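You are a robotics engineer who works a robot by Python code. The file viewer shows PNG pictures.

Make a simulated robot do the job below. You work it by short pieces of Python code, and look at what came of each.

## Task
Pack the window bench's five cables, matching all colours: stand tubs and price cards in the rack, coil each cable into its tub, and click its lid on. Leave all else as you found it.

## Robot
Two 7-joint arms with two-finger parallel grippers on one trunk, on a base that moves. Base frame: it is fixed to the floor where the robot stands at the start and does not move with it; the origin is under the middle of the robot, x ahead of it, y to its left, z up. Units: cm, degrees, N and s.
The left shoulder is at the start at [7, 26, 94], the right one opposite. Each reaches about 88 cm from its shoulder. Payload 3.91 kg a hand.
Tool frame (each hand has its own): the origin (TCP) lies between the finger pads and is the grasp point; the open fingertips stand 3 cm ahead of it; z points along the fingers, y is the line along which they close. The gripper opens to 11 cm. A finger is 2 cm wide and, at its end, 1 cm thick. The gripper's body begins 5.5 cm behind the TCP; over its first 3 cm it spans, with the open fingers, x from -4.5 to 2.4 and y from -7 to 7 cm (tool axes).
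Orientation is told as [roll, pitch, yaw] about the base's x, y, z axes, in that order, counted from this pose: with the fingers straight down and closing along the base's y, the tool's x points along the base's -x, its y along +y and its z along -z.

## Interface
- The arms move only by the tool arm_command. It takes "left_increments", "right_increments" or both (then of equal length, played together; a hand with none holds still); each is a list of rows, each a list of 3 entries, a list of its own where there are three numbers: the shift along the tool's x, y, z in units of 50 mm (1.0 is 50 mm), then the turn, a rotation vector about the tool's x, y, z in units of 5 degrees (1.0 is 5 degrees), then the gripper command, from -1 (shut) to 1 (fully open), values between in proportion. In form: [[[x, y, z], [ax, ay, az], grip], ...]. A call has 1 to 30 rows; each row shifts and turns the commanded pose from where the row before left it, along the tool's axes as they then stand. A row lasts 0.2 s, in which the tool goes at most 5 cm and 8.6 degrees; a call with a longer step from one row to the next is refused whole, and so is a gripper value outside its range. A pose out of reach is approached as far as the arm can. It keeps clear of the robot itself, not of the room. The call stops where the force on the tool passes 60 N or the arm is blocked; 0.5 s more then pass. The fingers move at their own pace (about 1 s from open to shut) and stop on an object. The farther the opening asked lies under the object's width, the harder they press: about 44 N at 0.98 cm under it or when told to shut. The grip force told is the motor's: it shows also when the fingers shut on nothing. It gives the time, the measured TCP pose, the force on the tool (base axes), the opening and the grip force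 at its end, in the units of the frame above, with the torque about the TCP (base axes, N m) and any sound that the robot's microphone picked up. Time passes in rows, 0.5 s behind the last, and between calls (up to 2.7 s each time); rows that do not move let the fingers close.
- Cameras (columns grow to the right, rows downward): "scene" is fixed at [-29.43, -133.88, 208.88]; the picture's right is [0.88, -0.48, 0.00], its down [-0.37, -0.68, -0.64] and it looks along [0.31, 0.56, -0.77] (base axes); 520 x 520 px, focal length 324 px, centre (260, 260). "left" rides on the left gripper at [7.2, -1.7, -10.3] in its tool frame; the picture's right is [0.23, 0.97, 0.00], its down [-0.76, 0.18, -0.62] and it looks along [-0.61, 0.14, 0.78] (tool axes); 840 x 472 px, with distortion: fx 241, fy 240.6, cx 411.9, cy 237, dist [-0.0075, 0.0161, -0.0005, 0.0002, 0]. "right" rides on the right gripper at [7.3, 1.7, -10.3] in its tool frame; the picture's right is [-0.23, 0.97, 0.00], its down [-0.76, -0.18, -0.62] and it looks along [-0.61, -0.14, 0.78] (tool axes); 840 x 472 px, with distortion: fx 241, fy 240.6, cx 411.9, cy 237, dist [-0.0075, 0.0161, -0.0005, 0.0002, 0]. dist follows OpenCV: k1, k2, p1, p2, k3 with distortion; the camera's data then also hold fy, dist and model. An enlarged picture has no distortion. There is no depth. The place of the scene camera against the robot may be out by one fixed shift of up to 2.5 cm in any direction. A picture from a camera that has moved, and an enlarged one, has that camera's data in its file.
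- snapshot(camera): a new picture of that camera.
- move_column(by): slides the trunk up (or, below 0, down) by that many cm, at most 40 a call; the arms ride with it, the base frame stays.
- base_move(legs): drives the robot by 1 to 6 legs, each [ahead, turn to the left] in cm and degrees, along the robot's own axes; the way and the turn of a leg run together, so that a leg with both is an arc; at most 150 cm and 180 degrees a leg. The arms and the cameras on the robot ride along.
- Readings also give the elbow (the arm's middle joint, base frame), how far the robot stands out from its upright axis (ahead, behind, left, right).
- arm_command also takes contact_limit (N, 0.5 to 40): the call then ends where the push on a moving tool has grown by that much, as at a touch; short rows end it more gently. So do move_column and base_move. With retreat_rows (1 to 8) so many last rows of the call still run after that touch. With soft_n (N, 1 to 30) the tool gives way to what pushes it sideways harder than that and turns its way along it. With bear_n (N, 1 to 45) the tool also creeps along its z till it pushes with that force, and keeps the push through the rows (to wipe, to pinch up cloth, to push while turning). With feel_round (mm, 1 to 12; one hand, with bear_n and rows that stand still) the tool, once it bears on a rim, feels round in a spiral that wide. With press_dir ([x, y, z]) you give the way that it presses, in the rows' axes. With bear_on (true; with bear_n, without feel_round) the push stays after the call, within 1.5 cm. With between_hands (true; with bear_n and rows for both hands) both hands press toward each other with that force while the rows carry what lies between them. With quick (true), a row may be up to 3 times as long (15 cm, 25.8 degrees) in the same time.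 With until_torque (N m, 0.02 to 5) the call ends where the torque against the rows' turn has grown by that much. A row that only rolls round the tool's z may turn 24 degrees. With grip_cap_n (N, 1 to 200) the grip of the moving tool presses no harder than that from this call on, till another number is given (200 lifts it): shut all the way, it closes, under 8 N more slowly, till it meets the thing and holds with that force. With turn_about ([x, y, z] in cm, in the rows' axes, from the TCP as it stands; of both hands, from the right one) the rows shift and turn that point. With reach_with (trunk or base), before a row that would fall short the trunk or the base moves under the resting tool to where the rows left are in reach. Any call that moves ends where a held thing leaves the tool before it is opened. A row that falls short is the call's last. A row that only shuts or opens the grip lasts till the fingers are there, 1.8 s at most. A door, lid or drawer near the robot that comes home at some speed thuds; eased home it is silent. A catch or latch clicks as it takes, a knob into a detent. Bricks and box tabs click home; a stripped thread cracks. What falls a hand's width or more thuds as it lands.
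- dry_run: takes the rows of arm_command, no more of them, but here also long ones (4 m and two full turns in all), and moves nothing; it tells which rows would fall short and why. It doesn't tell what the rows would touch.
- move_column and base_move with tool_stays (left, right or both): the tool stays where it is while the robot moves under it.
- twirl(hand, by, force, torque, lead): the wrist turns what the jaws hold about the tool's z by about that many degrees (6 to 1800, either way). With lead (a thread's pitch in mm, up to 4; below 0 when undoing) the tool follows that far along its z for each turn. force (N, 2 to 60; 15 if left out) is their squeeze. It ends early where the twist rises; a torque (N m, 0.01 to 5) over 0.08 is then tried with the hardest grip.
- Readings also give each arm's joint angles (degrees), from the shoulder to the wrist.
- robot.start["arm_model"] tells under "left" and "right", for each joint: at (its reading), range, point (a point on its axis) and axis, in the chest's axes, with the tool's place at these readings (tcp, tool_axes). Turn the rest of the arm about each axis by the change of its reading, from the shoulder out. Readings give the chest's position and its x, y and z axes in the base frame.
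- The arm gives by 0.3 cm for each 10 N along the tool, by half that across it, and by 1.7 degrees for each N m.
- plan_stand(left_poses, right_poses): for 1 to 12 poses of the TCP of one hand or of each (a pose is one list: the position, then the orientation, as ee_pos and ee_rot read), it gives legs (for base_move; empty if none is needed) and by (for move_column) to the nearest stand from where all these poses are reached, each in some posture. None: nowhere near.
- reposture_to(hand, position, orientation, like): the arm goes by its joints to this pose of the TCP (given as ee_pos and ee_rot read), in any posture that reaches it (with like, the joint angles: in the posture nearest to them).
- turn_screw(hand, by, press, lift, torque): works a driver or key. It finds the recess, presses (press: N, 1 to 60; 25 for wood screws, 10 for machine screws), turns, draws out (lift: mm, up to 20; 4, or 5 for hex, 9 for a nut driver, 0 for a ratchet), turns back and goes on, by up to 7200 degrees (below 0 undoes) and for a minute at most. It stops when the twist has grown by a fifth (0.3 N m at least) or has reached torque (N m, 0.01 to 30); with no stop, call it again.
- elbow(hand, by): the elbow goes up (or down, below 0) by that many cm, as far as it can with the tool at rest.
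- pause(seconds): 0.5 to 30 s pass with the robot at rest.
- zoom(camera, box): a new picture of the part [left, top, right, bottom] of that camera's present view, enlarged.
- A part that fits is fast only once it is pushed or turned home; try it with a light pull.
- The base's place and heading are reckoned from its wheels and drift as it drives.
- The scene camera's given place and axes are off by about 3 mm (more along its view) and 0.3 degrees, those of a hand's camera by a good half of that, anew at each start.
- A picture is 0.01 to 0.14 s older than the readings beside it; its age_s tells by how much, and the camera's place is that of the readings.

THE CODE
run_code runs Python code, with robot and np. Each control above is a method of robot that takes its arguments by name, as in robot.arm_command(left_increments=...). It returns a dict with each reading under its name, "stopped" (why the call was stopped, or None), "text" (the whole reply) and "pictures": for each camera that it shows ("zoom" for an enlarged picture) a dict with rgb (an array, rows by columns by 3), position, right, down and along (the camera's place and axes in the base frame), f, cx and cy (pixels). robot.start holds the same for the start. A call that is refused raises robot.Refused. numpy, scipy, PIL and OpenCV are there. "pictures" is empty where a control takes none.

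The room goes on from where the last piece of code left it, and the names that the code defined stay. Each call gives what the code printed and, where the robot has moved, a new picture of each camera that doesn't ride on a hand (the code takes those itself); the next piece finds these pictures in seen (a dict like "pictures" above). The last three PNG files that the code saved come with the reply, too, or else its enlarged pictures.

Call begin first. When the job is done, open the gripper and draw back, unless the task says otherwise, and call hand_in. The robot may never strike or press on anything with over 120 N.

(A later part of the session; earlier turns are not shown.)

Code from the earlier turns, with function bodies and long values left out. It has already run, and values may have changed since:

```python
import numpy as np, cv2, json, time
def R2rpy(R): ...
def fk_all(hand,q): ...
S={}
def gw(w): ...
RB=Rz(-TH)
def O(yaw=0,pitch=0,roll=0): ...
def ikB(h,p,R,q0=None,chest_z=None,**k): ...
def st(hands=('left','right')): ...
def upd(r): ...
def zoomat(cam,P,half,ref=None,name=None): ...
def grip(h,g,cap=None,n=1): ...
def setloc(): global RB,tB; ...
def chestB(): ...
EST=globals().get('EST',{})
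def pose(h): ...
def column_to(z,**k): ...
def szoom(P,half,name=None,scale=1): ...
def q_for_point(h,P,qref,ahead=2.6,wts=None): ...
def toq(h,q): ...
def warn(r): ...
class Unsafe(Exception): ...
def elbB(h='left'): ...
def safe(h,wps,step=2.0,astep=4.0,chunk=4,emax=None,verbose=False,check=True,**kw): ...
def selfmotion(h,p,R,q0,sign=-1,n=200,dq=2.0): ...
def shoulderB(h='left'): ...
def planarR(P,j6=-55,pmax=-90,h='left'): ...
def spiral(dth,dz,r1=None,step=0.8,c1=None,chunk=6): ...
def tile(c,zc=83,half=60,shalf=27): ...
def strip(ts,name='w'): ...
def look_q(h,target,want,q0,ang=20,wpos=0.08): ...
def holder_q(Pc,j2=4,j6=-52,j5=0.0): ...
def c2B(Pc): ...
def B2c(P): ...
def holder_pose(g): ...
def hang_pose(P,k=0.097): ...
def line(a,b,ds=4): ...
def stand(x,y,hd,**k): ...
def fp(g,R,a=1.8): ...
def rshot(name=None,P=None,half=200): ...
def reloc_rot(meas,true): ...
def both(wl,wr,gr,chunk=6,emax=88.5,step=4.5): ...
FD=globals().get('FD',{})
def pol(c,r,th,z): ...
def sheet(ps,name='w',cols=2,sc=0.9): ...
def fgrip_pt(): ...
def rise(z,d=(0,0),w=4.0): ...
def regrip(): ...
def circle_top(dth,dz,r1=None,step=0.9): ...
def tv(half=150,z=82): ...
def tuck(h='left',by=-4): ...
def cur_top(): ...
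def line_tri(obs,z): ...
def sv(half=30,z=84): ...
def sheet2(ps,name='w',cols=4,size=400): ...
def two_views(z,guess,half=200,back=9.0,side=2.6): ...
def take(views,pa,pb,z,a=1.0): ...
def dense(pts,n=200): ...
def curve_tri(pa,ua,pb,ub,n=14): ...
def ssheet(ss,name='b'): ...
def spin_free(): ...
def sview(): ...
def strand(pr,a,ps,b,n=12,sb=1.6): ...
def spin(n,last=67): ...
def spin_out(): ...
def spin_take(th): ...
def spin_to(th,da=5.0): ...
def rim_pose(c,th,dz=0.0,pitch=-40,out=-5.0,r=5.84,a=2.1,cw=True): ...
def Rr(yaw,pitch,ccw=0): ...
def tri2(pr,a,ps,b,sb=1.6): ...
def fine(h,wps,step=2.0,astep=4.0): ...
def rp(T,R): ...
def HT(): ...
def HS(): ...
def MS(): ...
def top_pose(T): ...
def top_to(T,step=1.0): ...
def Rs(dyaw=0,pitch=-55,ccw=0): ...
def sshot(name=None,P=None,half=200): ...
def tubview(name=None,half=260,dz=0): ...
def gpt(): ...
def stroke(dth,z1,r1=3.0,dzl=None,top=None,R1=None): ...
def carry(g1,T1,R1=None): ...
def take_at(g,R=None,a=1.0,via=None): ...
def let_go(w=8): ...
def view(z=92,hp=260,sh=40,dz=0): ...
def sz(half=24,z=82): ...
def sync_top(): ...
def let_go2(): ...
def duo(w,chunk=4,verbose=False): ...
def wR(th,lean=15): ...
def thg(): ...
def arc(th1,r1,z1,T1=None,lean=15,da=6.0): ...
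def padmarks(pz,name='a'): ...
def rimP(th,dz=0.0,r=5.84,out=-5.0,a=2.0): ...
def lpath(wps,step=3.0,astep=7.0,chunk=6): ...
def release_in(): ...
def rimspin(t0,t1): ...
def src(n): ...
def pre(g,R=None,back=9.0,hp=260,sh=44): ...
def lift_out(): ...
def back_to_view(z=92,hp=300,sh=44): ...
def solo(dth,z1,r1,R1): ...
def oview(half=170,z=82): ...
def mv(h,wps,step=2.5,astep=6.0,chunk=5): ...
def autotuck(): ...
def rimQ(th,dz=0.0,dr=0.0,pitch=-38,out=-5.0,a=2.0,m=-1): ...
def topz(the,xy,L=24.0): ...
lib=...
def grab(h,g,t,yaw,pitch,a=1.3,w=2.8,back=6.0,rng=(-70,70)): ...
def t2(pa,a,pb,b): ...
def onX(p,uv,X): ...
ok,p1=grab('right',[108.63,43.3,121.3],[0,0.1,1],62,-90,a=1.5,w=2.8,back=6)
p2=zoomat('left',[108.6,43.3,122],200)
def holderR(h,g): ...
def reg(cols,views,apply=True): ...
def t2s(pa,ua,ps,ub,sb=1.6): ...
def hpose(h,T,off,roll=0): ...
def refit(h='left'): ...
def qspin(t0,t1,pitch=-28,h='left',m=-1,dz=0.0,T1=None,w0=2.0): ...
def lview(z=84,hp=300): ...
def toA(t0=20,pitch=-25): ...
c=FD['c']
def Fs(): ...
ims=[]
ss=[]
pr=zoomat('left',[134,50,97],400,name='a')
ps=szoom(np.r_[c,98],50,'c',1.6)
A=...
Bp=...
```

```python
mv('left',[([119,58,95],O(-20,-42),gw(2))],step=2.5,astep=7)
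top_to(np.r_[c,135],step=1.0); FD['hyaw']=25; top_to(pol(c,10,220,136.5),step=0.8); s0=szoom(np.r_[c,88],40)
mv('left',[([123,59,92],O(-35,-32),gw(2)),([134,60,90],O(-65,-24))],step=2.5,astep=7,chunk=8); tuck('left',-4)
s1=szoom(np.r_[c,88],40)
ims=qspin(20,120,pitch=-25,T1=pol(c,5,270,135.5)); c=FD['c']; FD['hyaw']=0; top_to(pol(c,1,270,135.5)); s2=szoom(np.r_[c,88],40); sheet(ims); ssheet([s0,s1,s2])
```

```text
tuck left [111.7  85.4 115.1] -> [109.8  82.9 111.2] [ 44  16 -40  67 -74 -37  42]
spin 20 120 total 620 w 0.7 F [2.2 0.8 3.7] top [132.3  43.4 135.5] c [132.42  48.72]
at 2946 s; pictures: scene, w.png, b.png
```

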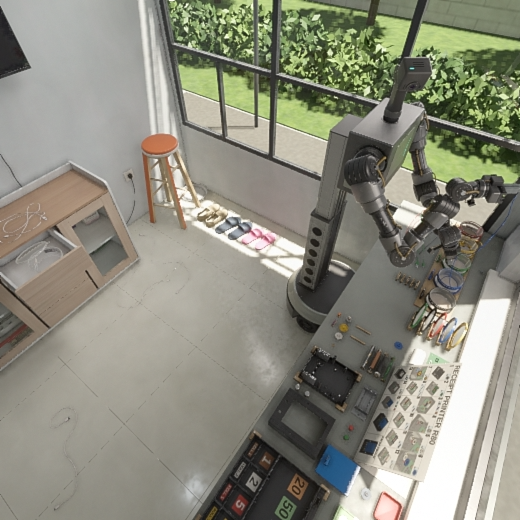

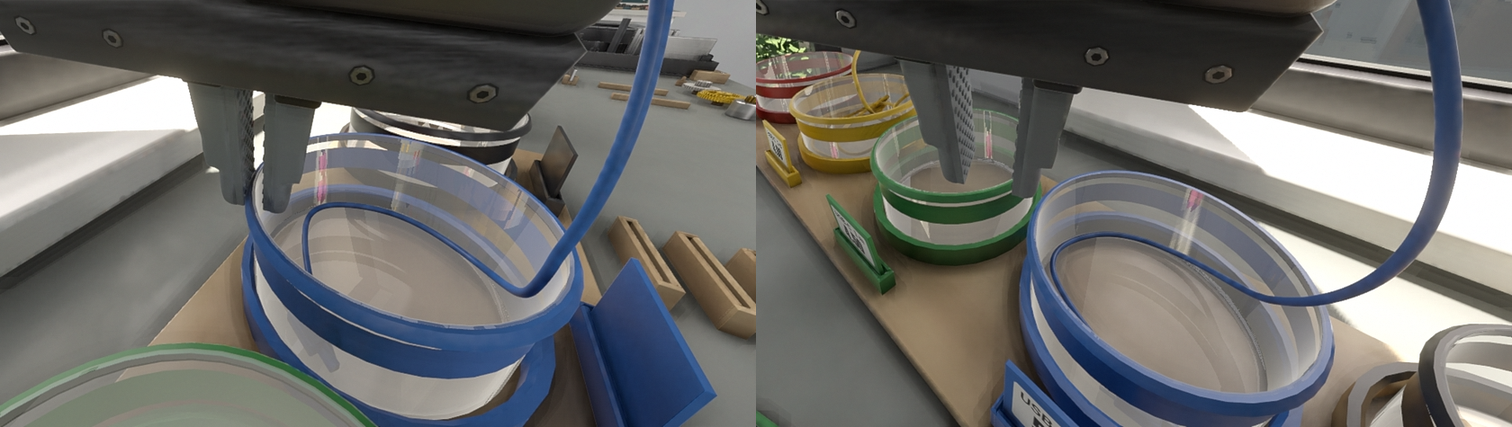

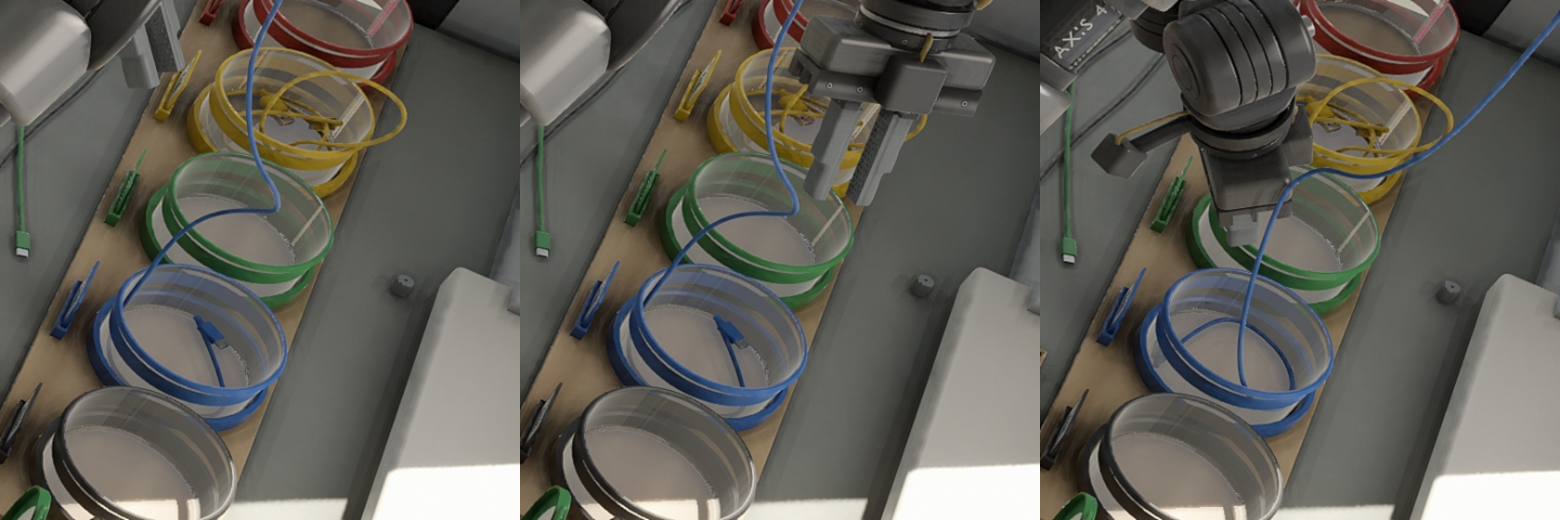

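```python
mv('left',[([121,56,89],O(15,-32)),([118,55,98],O(-15,-50),gw(9))],step=2.5,astep=7); tuck('left',-4)
pr=zoomat('left',[131,48,93],360,name='a'); ps=szoom(np.r_[c,94],44,'c',1.6); st('left')
```

```text
tuck left [108.9  87.4 112. ] -> [105.9  86.  108.5] [ 39  22 -73 125 -70 -90 134]
left B [118.    55.15  98.  ] rpy [ -0.3 -49.7 -15.3] F [-0.6 -0.5  0.1] T [ 0.02 -0.01 -0.01] w 9.05 gf 0.0 q [ 39  22 -73 125 -70 -90 134] elb [106.  86. 108.]
t 2952.1 chest [ 75.07  48.65 135.94] stopped None {}
at 2952 s; pictures: scene, a.png, c.png
```

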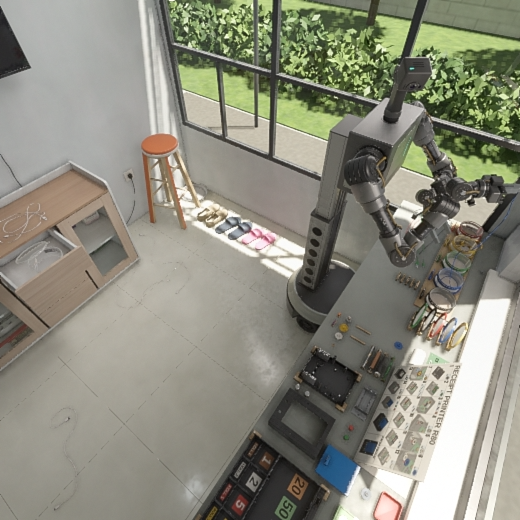

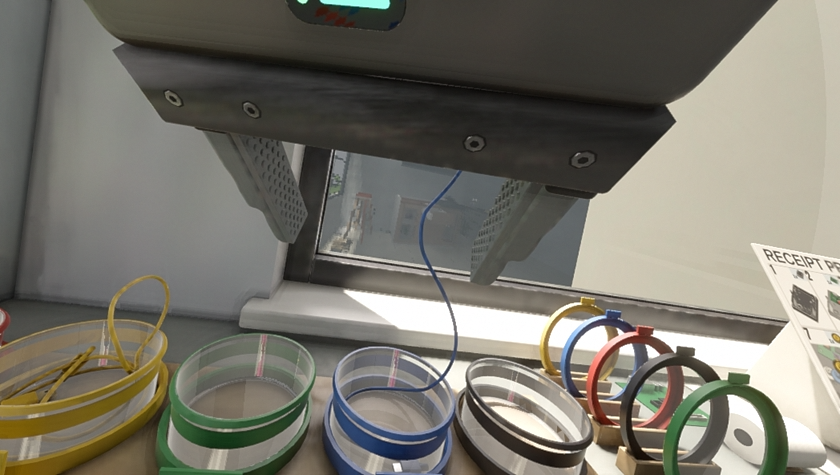

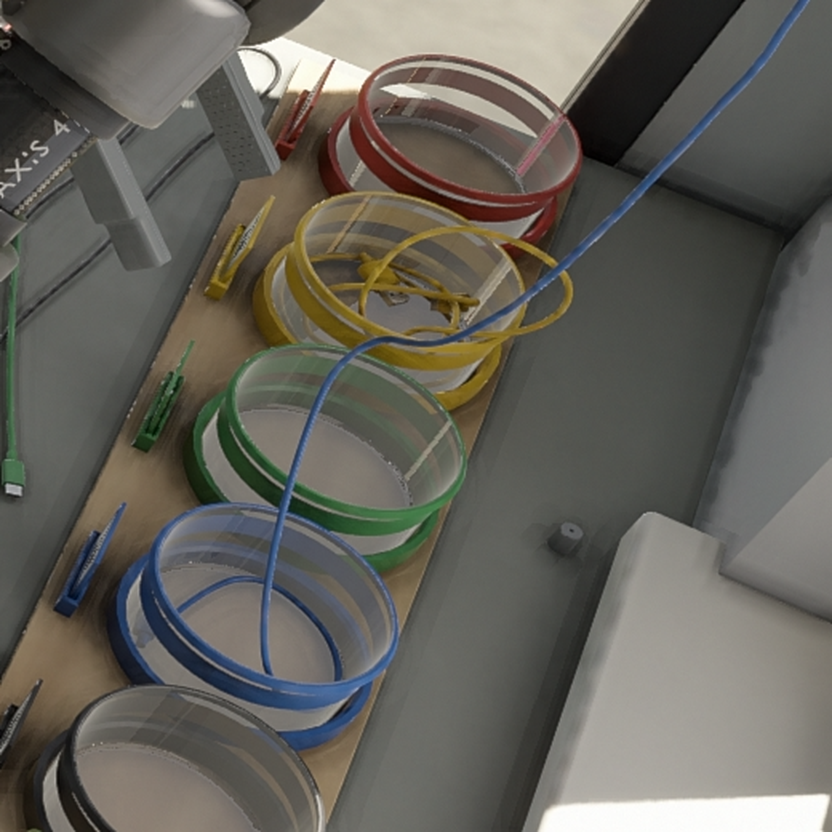

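```python
cv=strand(pr,[(425,389),(443,376),(455,350),(455,322),(445,293),(430,266),(421,243),(424,213),(440,196),(460,172)],ps,[(270,675),(264,630),(270,570),(285,500),(303,435),(328,380),(360,348),(395,340),(440,342),(490,320),(550,275),(620,212),(700,128)],n=18)
mv('left',[([121,57,100],O(-25,-65))],step=2.5,astep=6); tuck('left',-8); st('left')
```

```text
[[132.3  45.4  79.3   0.    0.    3.3 273.9]
 [132.1  44.4  80.4   0.    1.5   4.3 270.5]
 [131.4  43.9  82.    0.    3.4   4.9 262.3]
 [130.6  43.9  83.9   0.    5.4   5.  253.1]
 [130.   44.2  85.7   0.    7.3   4.9 245.5]
 [129.4  44.8  87.4   0.    9.2   4.7 235.9]
 [128.9  45.6  88.9   0.   11.    4.4 224.7]
 [128.6  46.4  90.2   0.1  12.6   4.1 212.8]
 [128.2  47.4  91.4   0.   14.2   4.1 198.1]
 [128.   48.3  92.4   0.1  15.6   4.1 185.3]
 [127.9  49.1  93.5   0.1  16.9   4.1 173.9]
 [128.   49.8  94.5   0.   18.1   4.2 165.2]
 [128.4  50.1  95.7   0.   19.3   3.9 159.5]
 [129.1  49.9  96.8   0.   20.7   3.2 158.2]
 [129.8  49.1  97.9   0.   22.2   2.3 168.9]
 [130.2  48.2  99.    0.   23.7   1.9 195.7]
 [130.7  47.3 100.2   0.   25.2   2.  225.4]
 [130.9  46.6 101.4   0.   26.7   2.4 242. ]]
Traceback (most recent call last):
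  File "code375", line 2, in <module>
    mv('left',[([121,57,100],O(-25,-65))],step=2.5,astep=6); tuck('left',-8); st('left')
    ~~^^^^^^^^^^^^^^^^^^^^^^^^^^^^^^^^^^^^^^^^^^^^^^^^^^^^^
Short: left: left hand would fall short: row 3 (row 3: joint 3, 7 at its end (1 is at the shoulder); short by 1.4 cm and 6.0 degrees; another posture of the arm reaches the last pose; with reach_with the robot looks for a place from which the rows are in reach)
at 2952 s; pictures: scene
```

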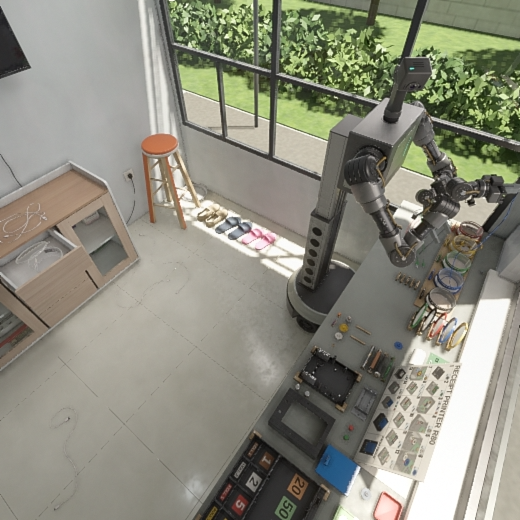

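```python
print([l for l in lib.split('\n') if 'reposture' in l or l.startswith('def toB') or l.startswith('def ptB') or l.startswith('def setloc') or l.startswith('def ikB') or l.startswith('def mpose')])
for n in ['setloc','mpose','ikB']: print(src(n))
q0=np.array(S['left_joint angles'],float); P=np.array([118,57,100.]); R=O(-22,-58)
q1,ep,er,pts=ikB('left',P,R,q0=np.array([-3,8,-40,125,10,-63,0.]),qref=np.array([0,12,-40,125,0,-63,10.])); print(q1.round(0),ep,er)
for s in np.linspace(0,1,7):
    t,Rt,pts,_=fk_all('left',q0+(q1-q0)*s); print(c2B(t).round(1),c2B(pts[3]).round(0),(chestB()[1]@Rt[:,2]).round(2))
```

```text
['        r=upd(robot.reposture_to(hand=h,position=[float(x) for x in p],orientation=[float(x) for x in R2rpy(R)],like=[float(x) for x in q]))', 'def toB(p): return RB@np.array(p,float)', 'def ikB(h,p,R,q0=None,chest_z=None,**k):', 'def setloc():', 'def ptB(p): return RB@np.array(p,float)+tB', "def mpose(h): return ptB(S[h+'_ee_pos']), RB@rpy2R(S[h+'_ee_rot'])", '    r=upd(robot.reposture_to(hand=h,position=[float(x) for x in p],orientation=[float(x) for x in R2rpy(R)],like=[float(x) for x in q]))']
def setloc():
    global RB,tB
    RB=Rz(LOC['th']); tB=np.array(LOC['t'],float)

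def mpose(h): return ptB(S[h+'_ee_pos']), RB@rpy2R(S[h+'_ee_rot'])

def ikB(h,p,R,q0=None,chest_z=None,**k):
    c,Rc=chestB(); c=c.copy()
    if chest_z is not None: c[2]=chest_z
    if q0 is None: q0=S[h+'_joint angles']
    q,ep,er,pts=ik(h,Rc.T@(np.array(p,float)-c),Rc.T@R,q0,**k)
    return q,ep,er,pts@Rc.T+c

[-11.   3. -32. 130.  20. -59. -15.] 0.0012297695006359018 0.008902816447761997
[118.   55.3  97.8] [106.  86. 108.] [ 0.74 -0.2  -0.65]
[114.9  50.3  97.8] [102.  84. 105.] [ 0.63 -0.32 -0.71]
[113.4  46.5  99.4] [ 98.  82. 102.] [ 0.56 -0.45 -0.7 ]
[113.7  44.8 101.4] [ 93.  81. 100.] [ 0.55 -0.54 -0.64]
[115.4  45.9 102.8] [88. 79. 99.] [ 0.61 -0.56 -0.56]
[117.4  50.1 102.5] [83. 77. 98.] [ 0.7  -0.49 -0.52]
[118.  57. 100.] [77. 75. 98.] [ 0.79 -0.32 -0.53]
at 2952 s; pictures: none, as the robot has not moved
```

```python
def repo(h,P,R,like):
    p=RB.T@(np.array(P,float)-tB); Rb_=RB.T@R; EST.pop(h,None)
    r=upd(robot.reposture_to(hand=h,position=[float(x) for x in p],orientation=[float(x) for x in R2rpy(Rb_)],like=[float(x) for x in like])); warn(r); st(h); return r
repo('left',P,R,q1);
```

```text
left B [118.14  56.88  99.95] rpy [ -0.7 -58.1 -21.5] F [ 0.1 -0.4 -1.1] T [-0.   -0.01  0.01] w 9.05 gf 0.2 q [-11   4 -32 130  19 -59 -13] elb [77. 76. 98.]
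t 2955.5 chest [ 75.09  48.68 135.97] stopped None {}
at 2956 s; pictures: scene
```

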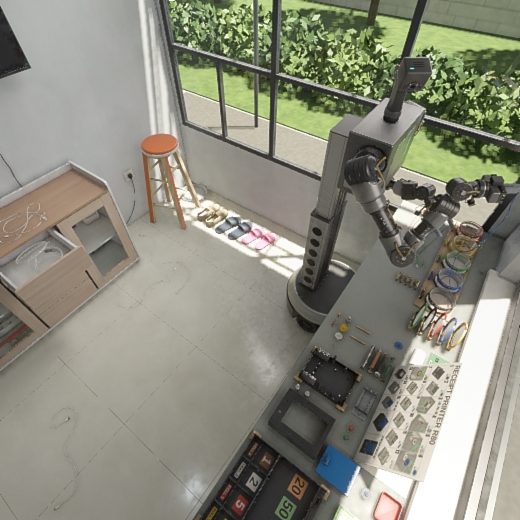

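```python
ok,p1=grab('left',[131.0,46.3,102.2],[0.17,-0.38,0.91],-25,-45,a=1.2,w=5,back=7)
p2=zoomat('left',gpt(),260); sheet([p1,p2]); ps=szoom(np.r_[c,94],44,'c',1.2); st()
```

```text
roll -18.0 cable in tool [-0.91  0.01 -0.42]
Traceback (most recent call last):
  File "code378", line 1, in <module>
    ok,p1=grab('left',[131.0,46.3,102.2],[0.17,-0.38,0.91],-25,-45,a=1.2,w=5,back=7)
          ~~~~^^^^^^^^^^^^^^^^^^^^^^^^^^^^^^^^^^^^^^^^^^^^^^^^^^^^^^^^^^^^^^^^^^^^^^
Short: left: left hand would fall short: row 4, 5 (row 4: the arm would meet the robot's body; short by 2.0 cm and 3.0 degrees; another posture of the arm reaches the last pose; with reach_with the robot looks for a place from which the rows are in reach)
at 2956 s; pictures: scene
```

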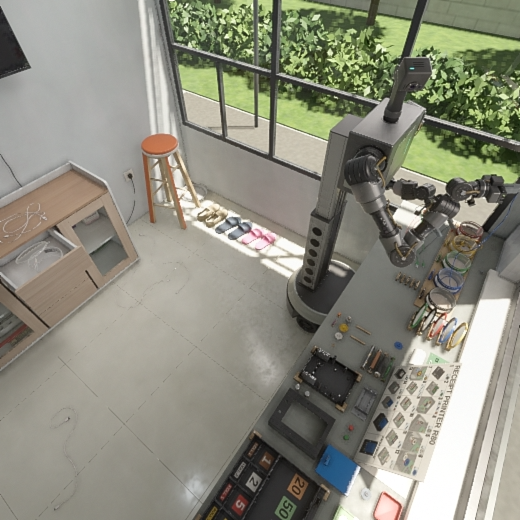

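```python
column_to(142.5,tool_stays='both'); EST.clear(); sync_top(); autotuck(); print(FD['top'])
ok,p1=grab('left',[131.0,46.3,102.2],[0.17,-0.38,0.91],-25,-48,a=1.2,w=5,back=7)
p2=zoomat('left',gpt(),260); sheet([p1,p2]); ps=szoom(np.r_[c,94],44,'c',1.2); st()
```

```text
[132.23  47.68 135.41]
roll -18.0 cable in tool [-0.93  0.01 -0.37]
w 0.27
left B [130.23  46.69 103.08] rpy [ 19.  -44.9 -51. ] F [-0.7 -0.7 -1. ] T [ 0.    0.01 -0.02] w 0.27 gf 13.8 q [ 12  -7 -35 100  18 -65 -27] elb [ 92.  68. 107.]
right B [130.9   46.95 135.23] rpy [-178.2  -83.6 -152.6] F [ 0.6 -0.9 -0.8] T [ 0.01  0.   -0.02] w 0.28 gf 13.1 q [ 28   5 -38 126   9 -51  12] elb [102.  21. 110.]
t 2967.8 chest [ 75.16  48.35 142.6 ] stopped None {}
at 2968 s; pictures: scene, w.png, c.png
```

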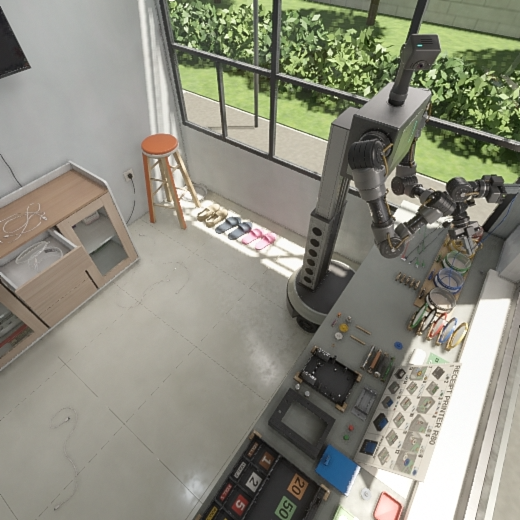

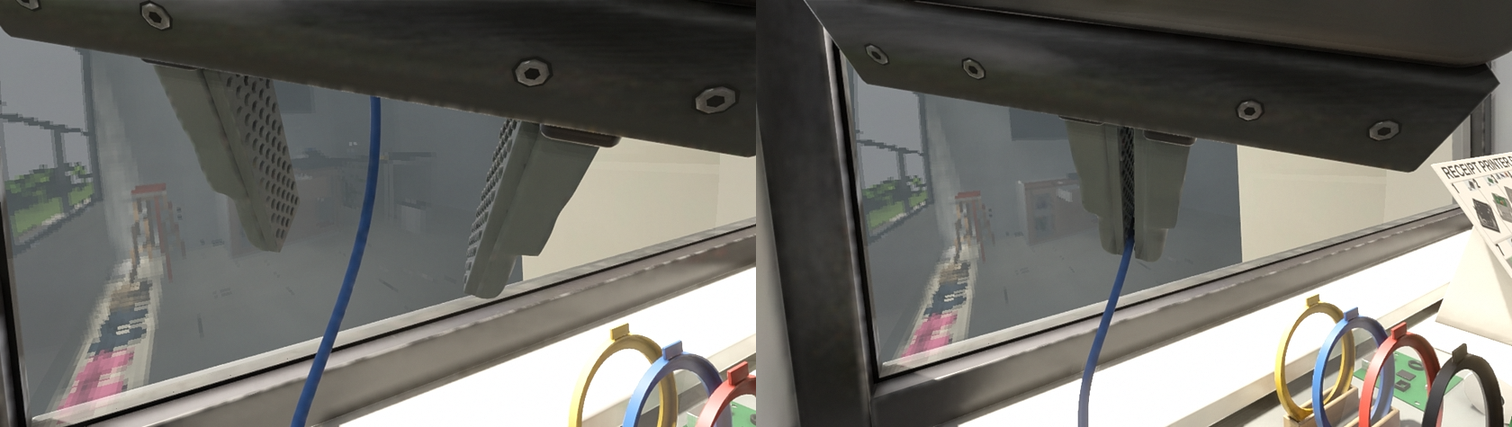

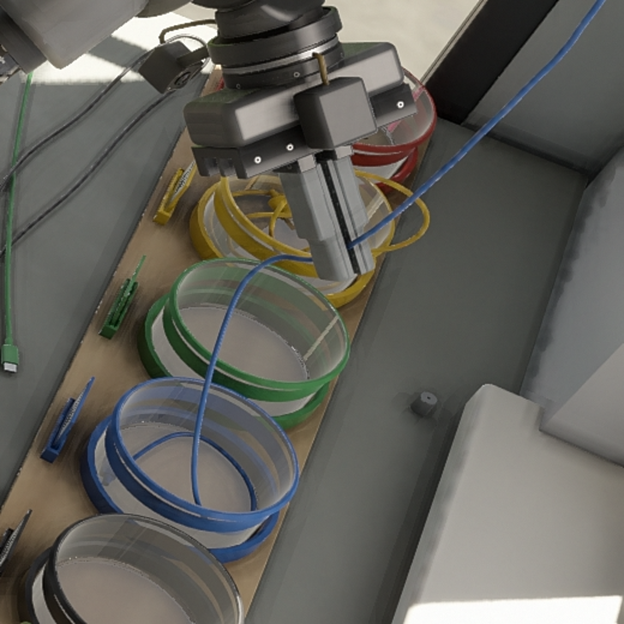

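```python
ss=[];ims=[]
for g,R,T in [([134,49.5,96],Rr(-28,-44,-35),[133.5,47,128.5]),([135.6,49.5,90],Rr(-30,-36,-55),[133.5,46,121.5]),([135.9,48.6,85.5],Rr(-30,-26,-70),[132.5,45,116])]:
    carry(g,T,R); ss.append(szoom(np.r_[c,84],32)); ims.append(tubview(half=300))
ssheet(ss); sheet(ims); st()
```

```text
left B [135.42  48.91  86.55] rpy [  24.7   -8.6 -101.9] F [0.2 0.1 0.4] T [-0.   -0.03  0.  ] w 0.27 gf 14.4 q [ 30  -4 -35  54 -18 -54 -46] elb [103.  70. 111.]
right B [131.18  44.25 116.01] rpy [ 10.1 -89.8  16.9] F [0.  0.3 0.1] T [ 0.   -0.01  0.05] w 0.28 gf 12.6 q [ 12  12 -40 112  12 -26  12] elb [ 91.  17. 107.]
t 2977.1 chest [ 75.16  48.38 142.6 ] stopped None {}
at 2977 s; pictures: scene, b.png, w.png
```

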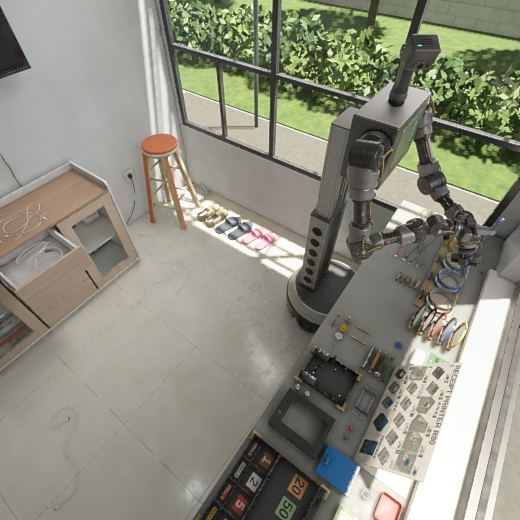

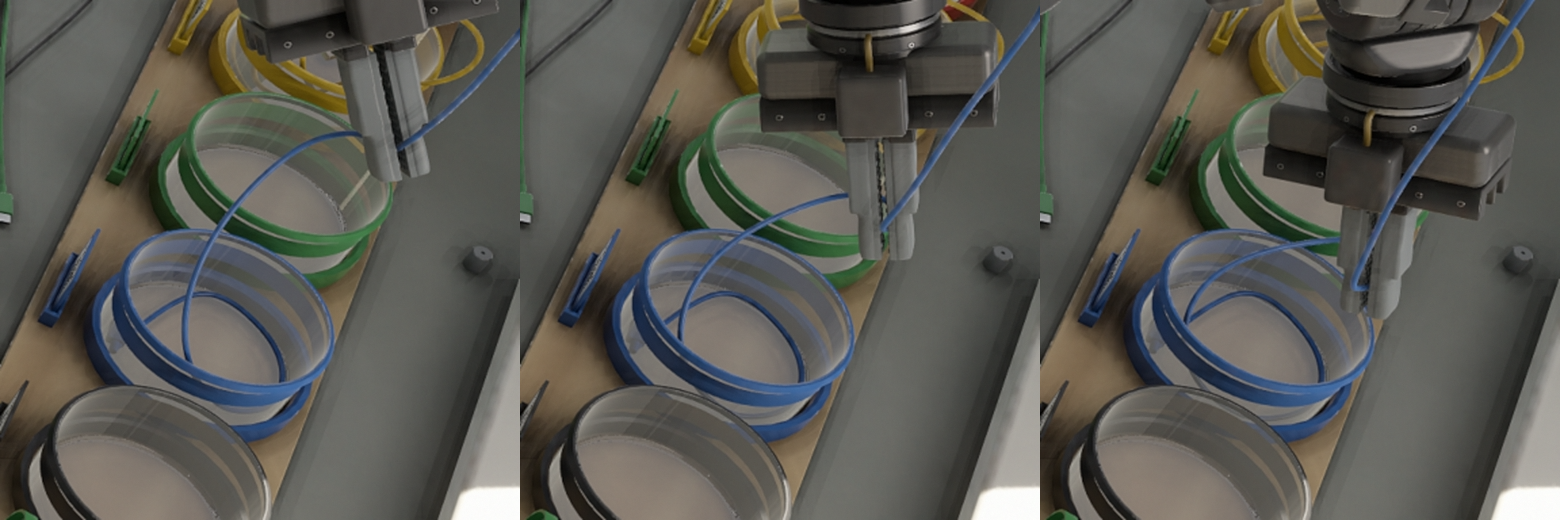

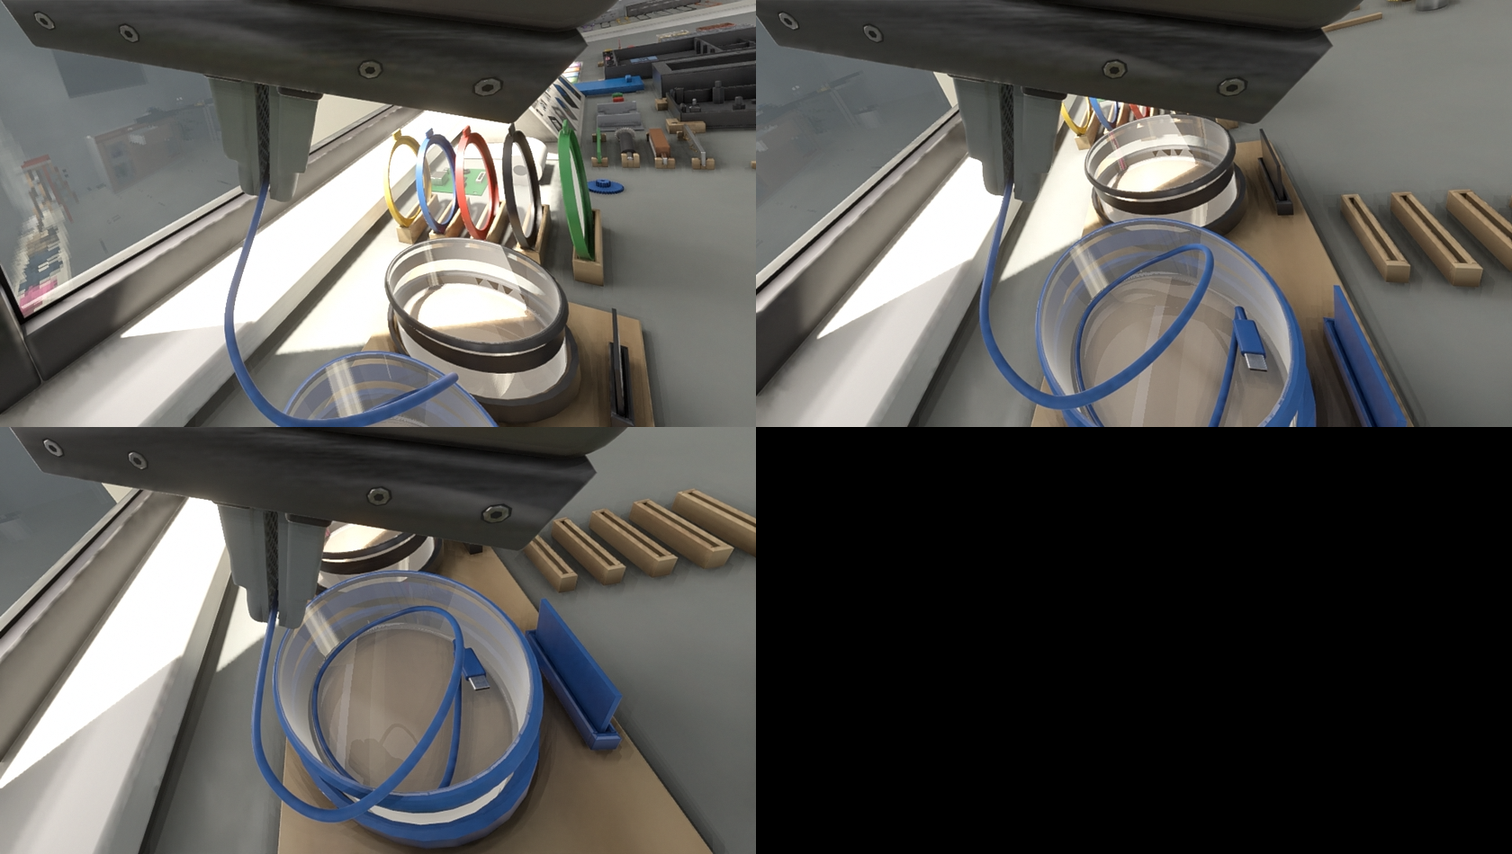

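```python
column_to(137,tool_stays='both'); EST.clear(); sync_top(); autotuck()
ss=[];ims=[]
for g,R,T in [([134.6,45.8,84.5],Rr(-28,-18,-88),[131,43.5,114.5]),([134.5,45.7,81.5],Rr(-28,-17,-92),[130.5,43.5,112])]:
    carry(g,T,R); ss.append(szoom(np.r_[c,84],32)); ims.append(tubview(half=300))
ssheet(ss); sheet(ims); st()
```

```text
left B [134.2   45.89  82.67] rpy [  16.9    0.6 -119.8] F [0.3 0.3 0. ] T [0.01 0.02 0.  ] w 0.27 gf 14.8 q [ 37  -8 -37  48 -28 -62 -54] elb [106.  67. 109.]
right B [129.18  42.88 111.99] rpy [  4.8 -89.7  20.7] F [ 0.   0.3 -0.7] T [ 0.01  0.   -0.03] w 0.28 gf 13.1 q [  9  12 -39 119  14 -31   9] elb [ 90.  16. 100.]
t 2982.6 chest [ 75.29  48.52 137.01] stopped None {}
at 2983 s; pictures: scene, b.png, w.png
```

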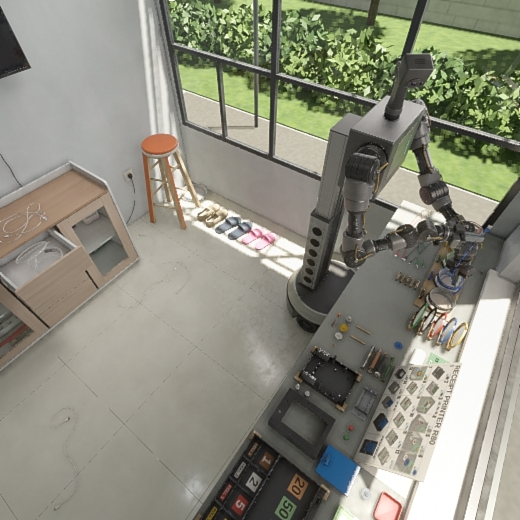

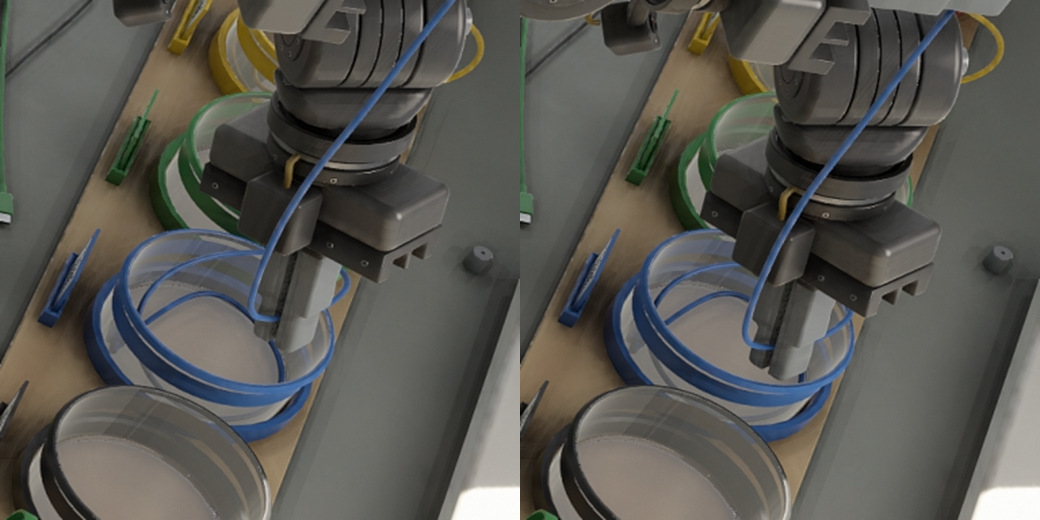

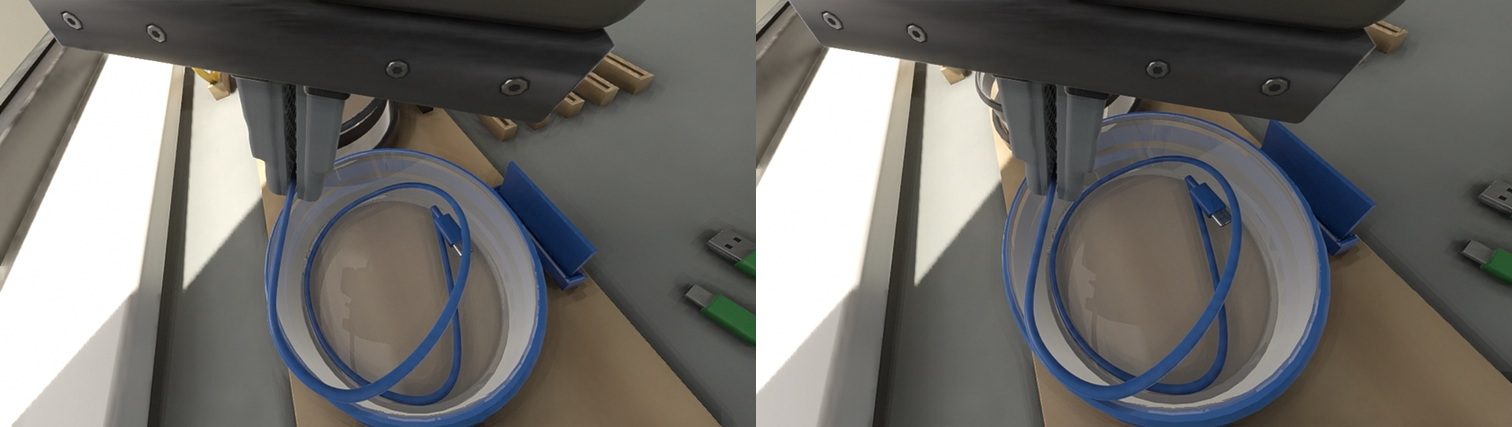

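```python
ss=[];ims=[]
for g,R,T in [([133.7,45.9,81],Rr(-28,-17,-82),[130,43.5,111.5]),([133.9,46.0,78.2],Rr(-28,-17,-84),[129.5,43.5,108.5])]:
    carry(g,T,R); ss.append(szoom(np.r_[c,84],32)); ims.append(tubview(half=300))
ss.append(szoom(np.r_[c,98],60)); ssheet(ss); sheet(ims); st()
```

```text
left B [133.65  46.16  79.32] rpy [  16.9   -1.8 -112.3] F [ 0.2  1.  -0.5] T [-0.   -0.03 -0.01] w 0.27 gf 13.9 q [ 36  -9 -38  41 -22 -56 -52] elb [105.  67. 109.]
right B [128.18  42.88 108.47] rpy [-61.2 -89.9  86.6] F [ 0.3  0.5 -0.6] T [ 0.04 -0.02  0.  ] w 0.28 gf 13.0 q [  6  13 -40 115  15 -23   8] elb [ 88.  16. 100.]
t 2985.1 chest [ 75.28  48.5  137.01] stopped None {}
at 2986 s; pictures: scene, b.png, w.png
```

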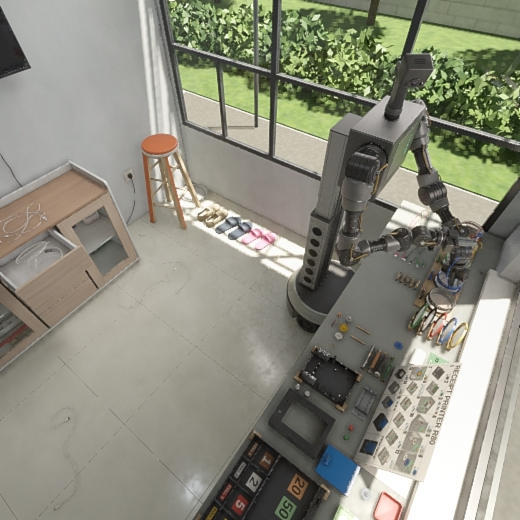

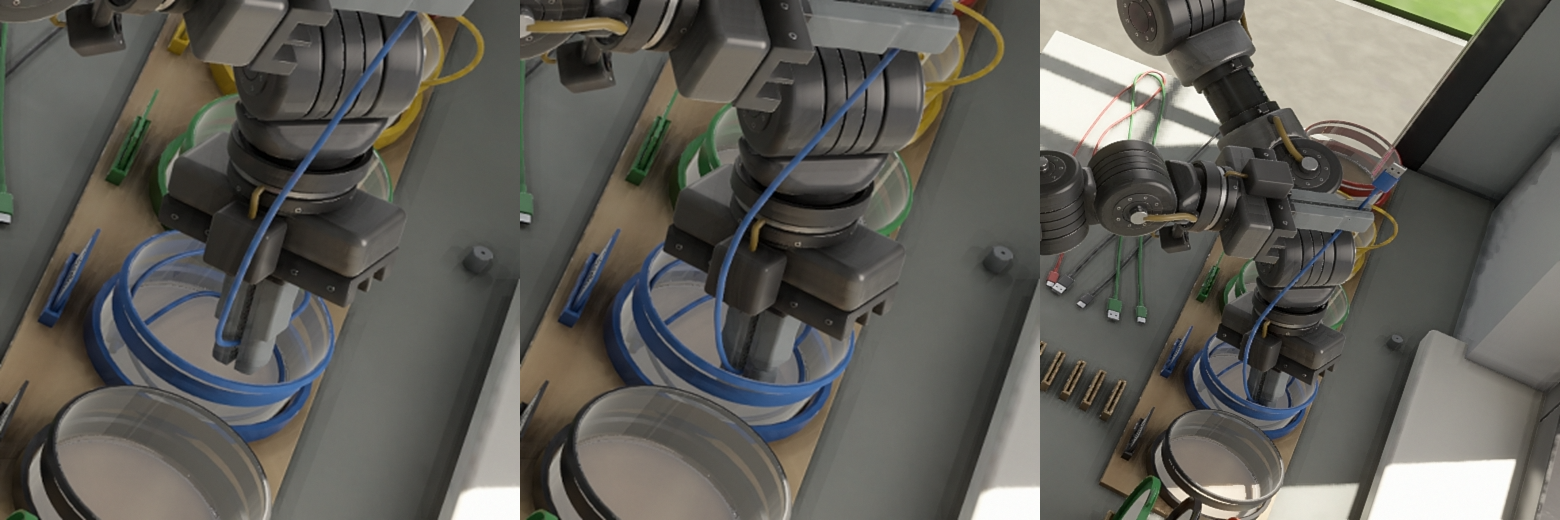

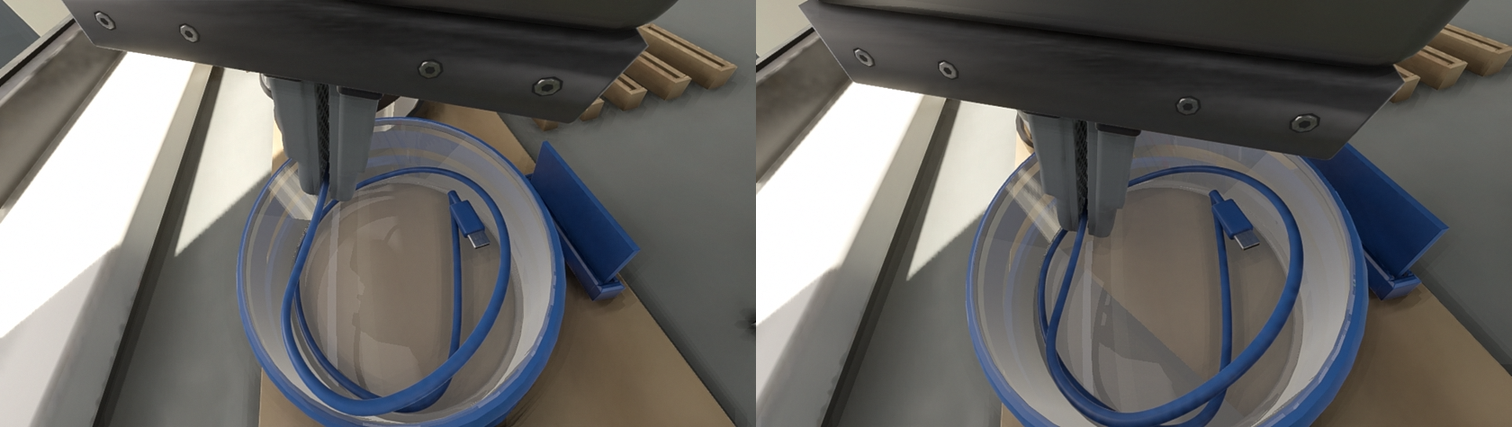

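```python
carry([134.1,46.1,77.9],[129.5,44,107],Rr(-28,-17,-96)); a0=tubview(half=300)
grip('left',gw(0.65),n=2); a1=tubview(half=300); s1=szoom(np.r_[c,84],32)
grip('left',gw(1.3),n=2); a2=tubview(half=300); s2=szoom(np.r_[c,84],32)
sheet([a0,a1,a2]); ssheet([s1,s2]); st('left')
```

```text
left B [133.78  46.27  79.08] rpy [  16.9    1.7 -123.7] F [-0.1  1.2  0.5] T [-0.04  0.02  0.01] w 1.24 gf 0.1 q [ 38  -9 -42  39 -26 -54 -58] elb [107.  67. 109.]
t 2988.6 chest [ 75.28  48.53 137.01] stopped None {}
at 2989 s; pictures: scene, w.png, b.png
```

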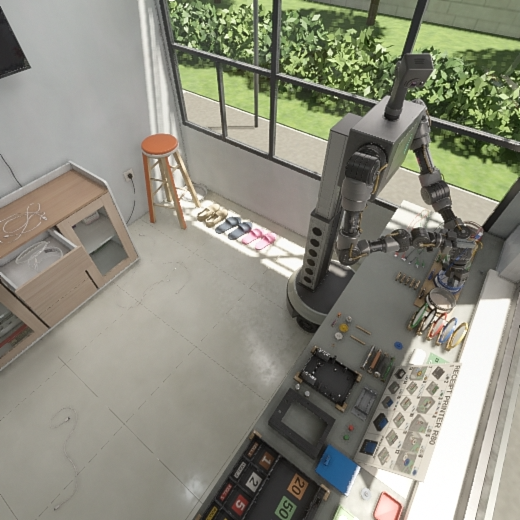

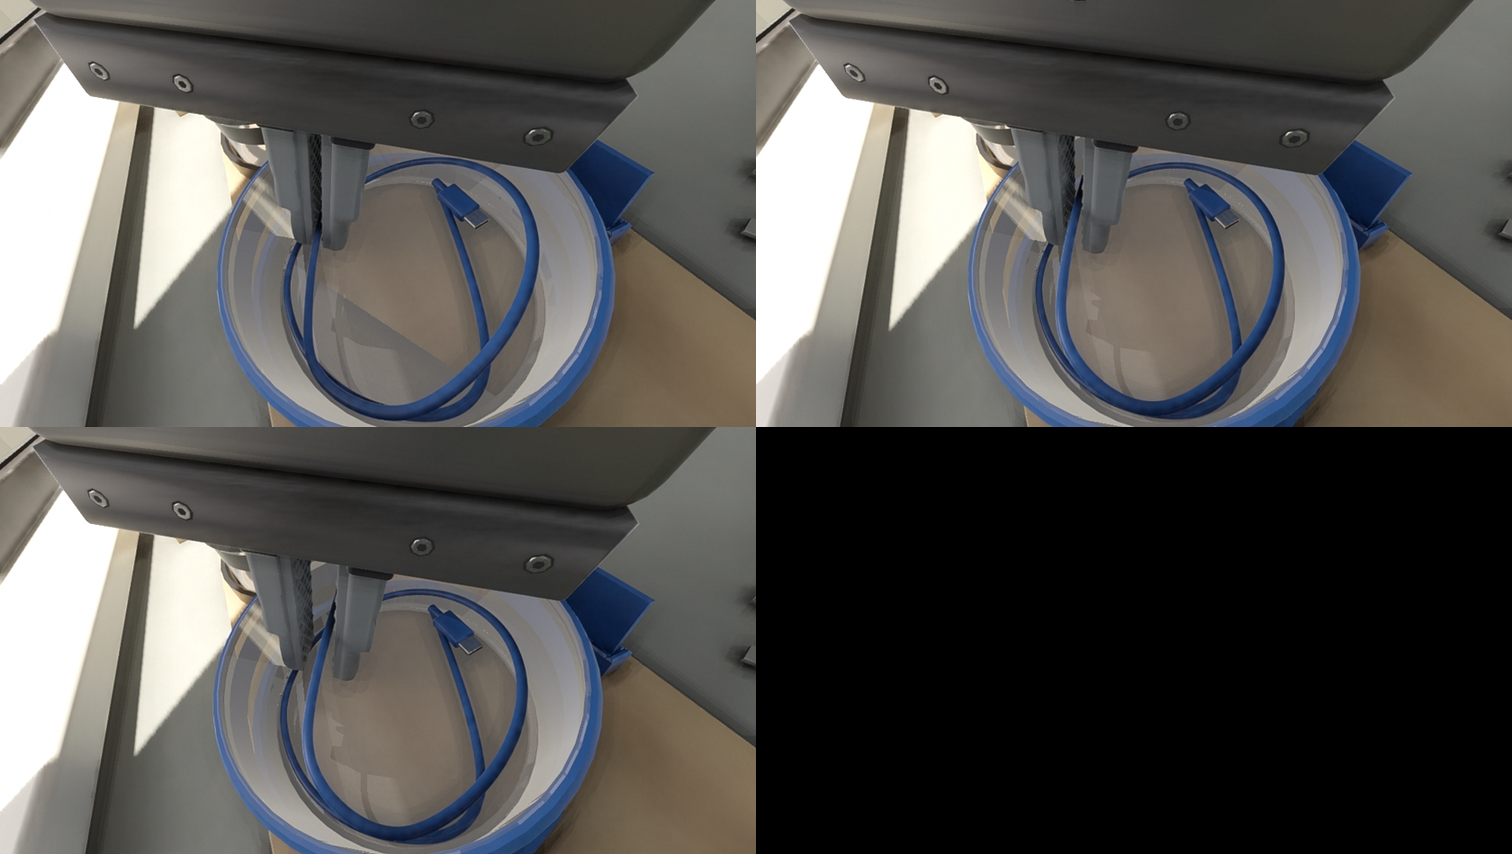

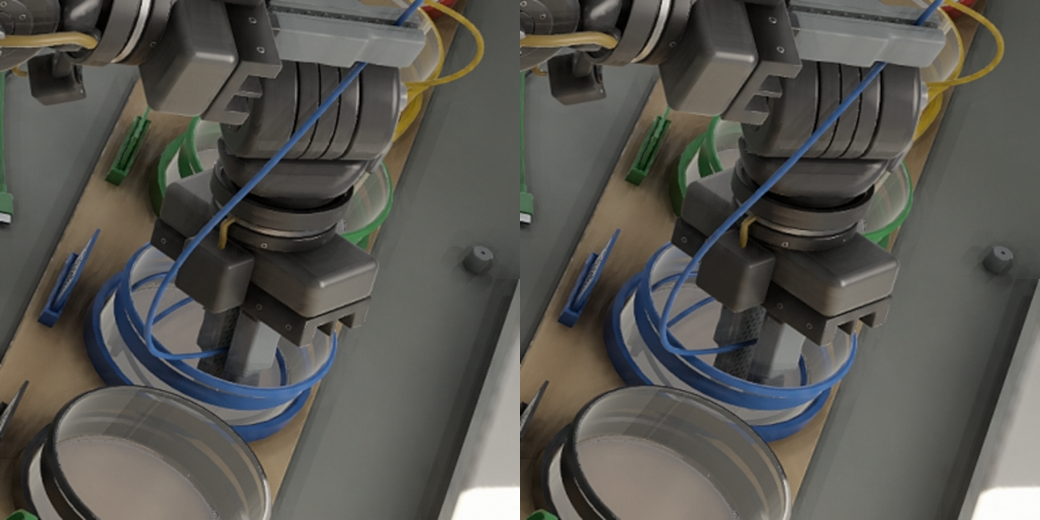

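```python
p,R=pose('left'); ims=[]
mv('left',[(p+[0.5,1.2,3.8],R)],step=0.8,chunk=8); ims.append(tubview(half=300)); s0=szoom(np.r_[c,86],36)
mv('left',[(p+[1.5,4.5,5.5],R,gw(3)),(p+[1.5,9,7.5],Rr(-28,-20,-80),gw(5))],step=1.0,chunk=8); ims.append(tubview(half=300)); s1=szoom(np.r_[c,86],36)
sheet(ims); ssheet([s0,s1]); st('left')
```

```text
left B [135.27  55.28  86.63] rpy [  19.7   -3.4 -108.7] F [-0.5  0.  -0.5] T [ 0.02  0.01 -0.02] w 5.05 gf 0.1 q [ 30  -1 -21  67 -40 -72 -46] elb [103.  73. 106.]
t 2993.3 chest [ 75.22  48.48 136.93] stopped None {}
at 2993 s; pictures: scene, w.png, b.png
```

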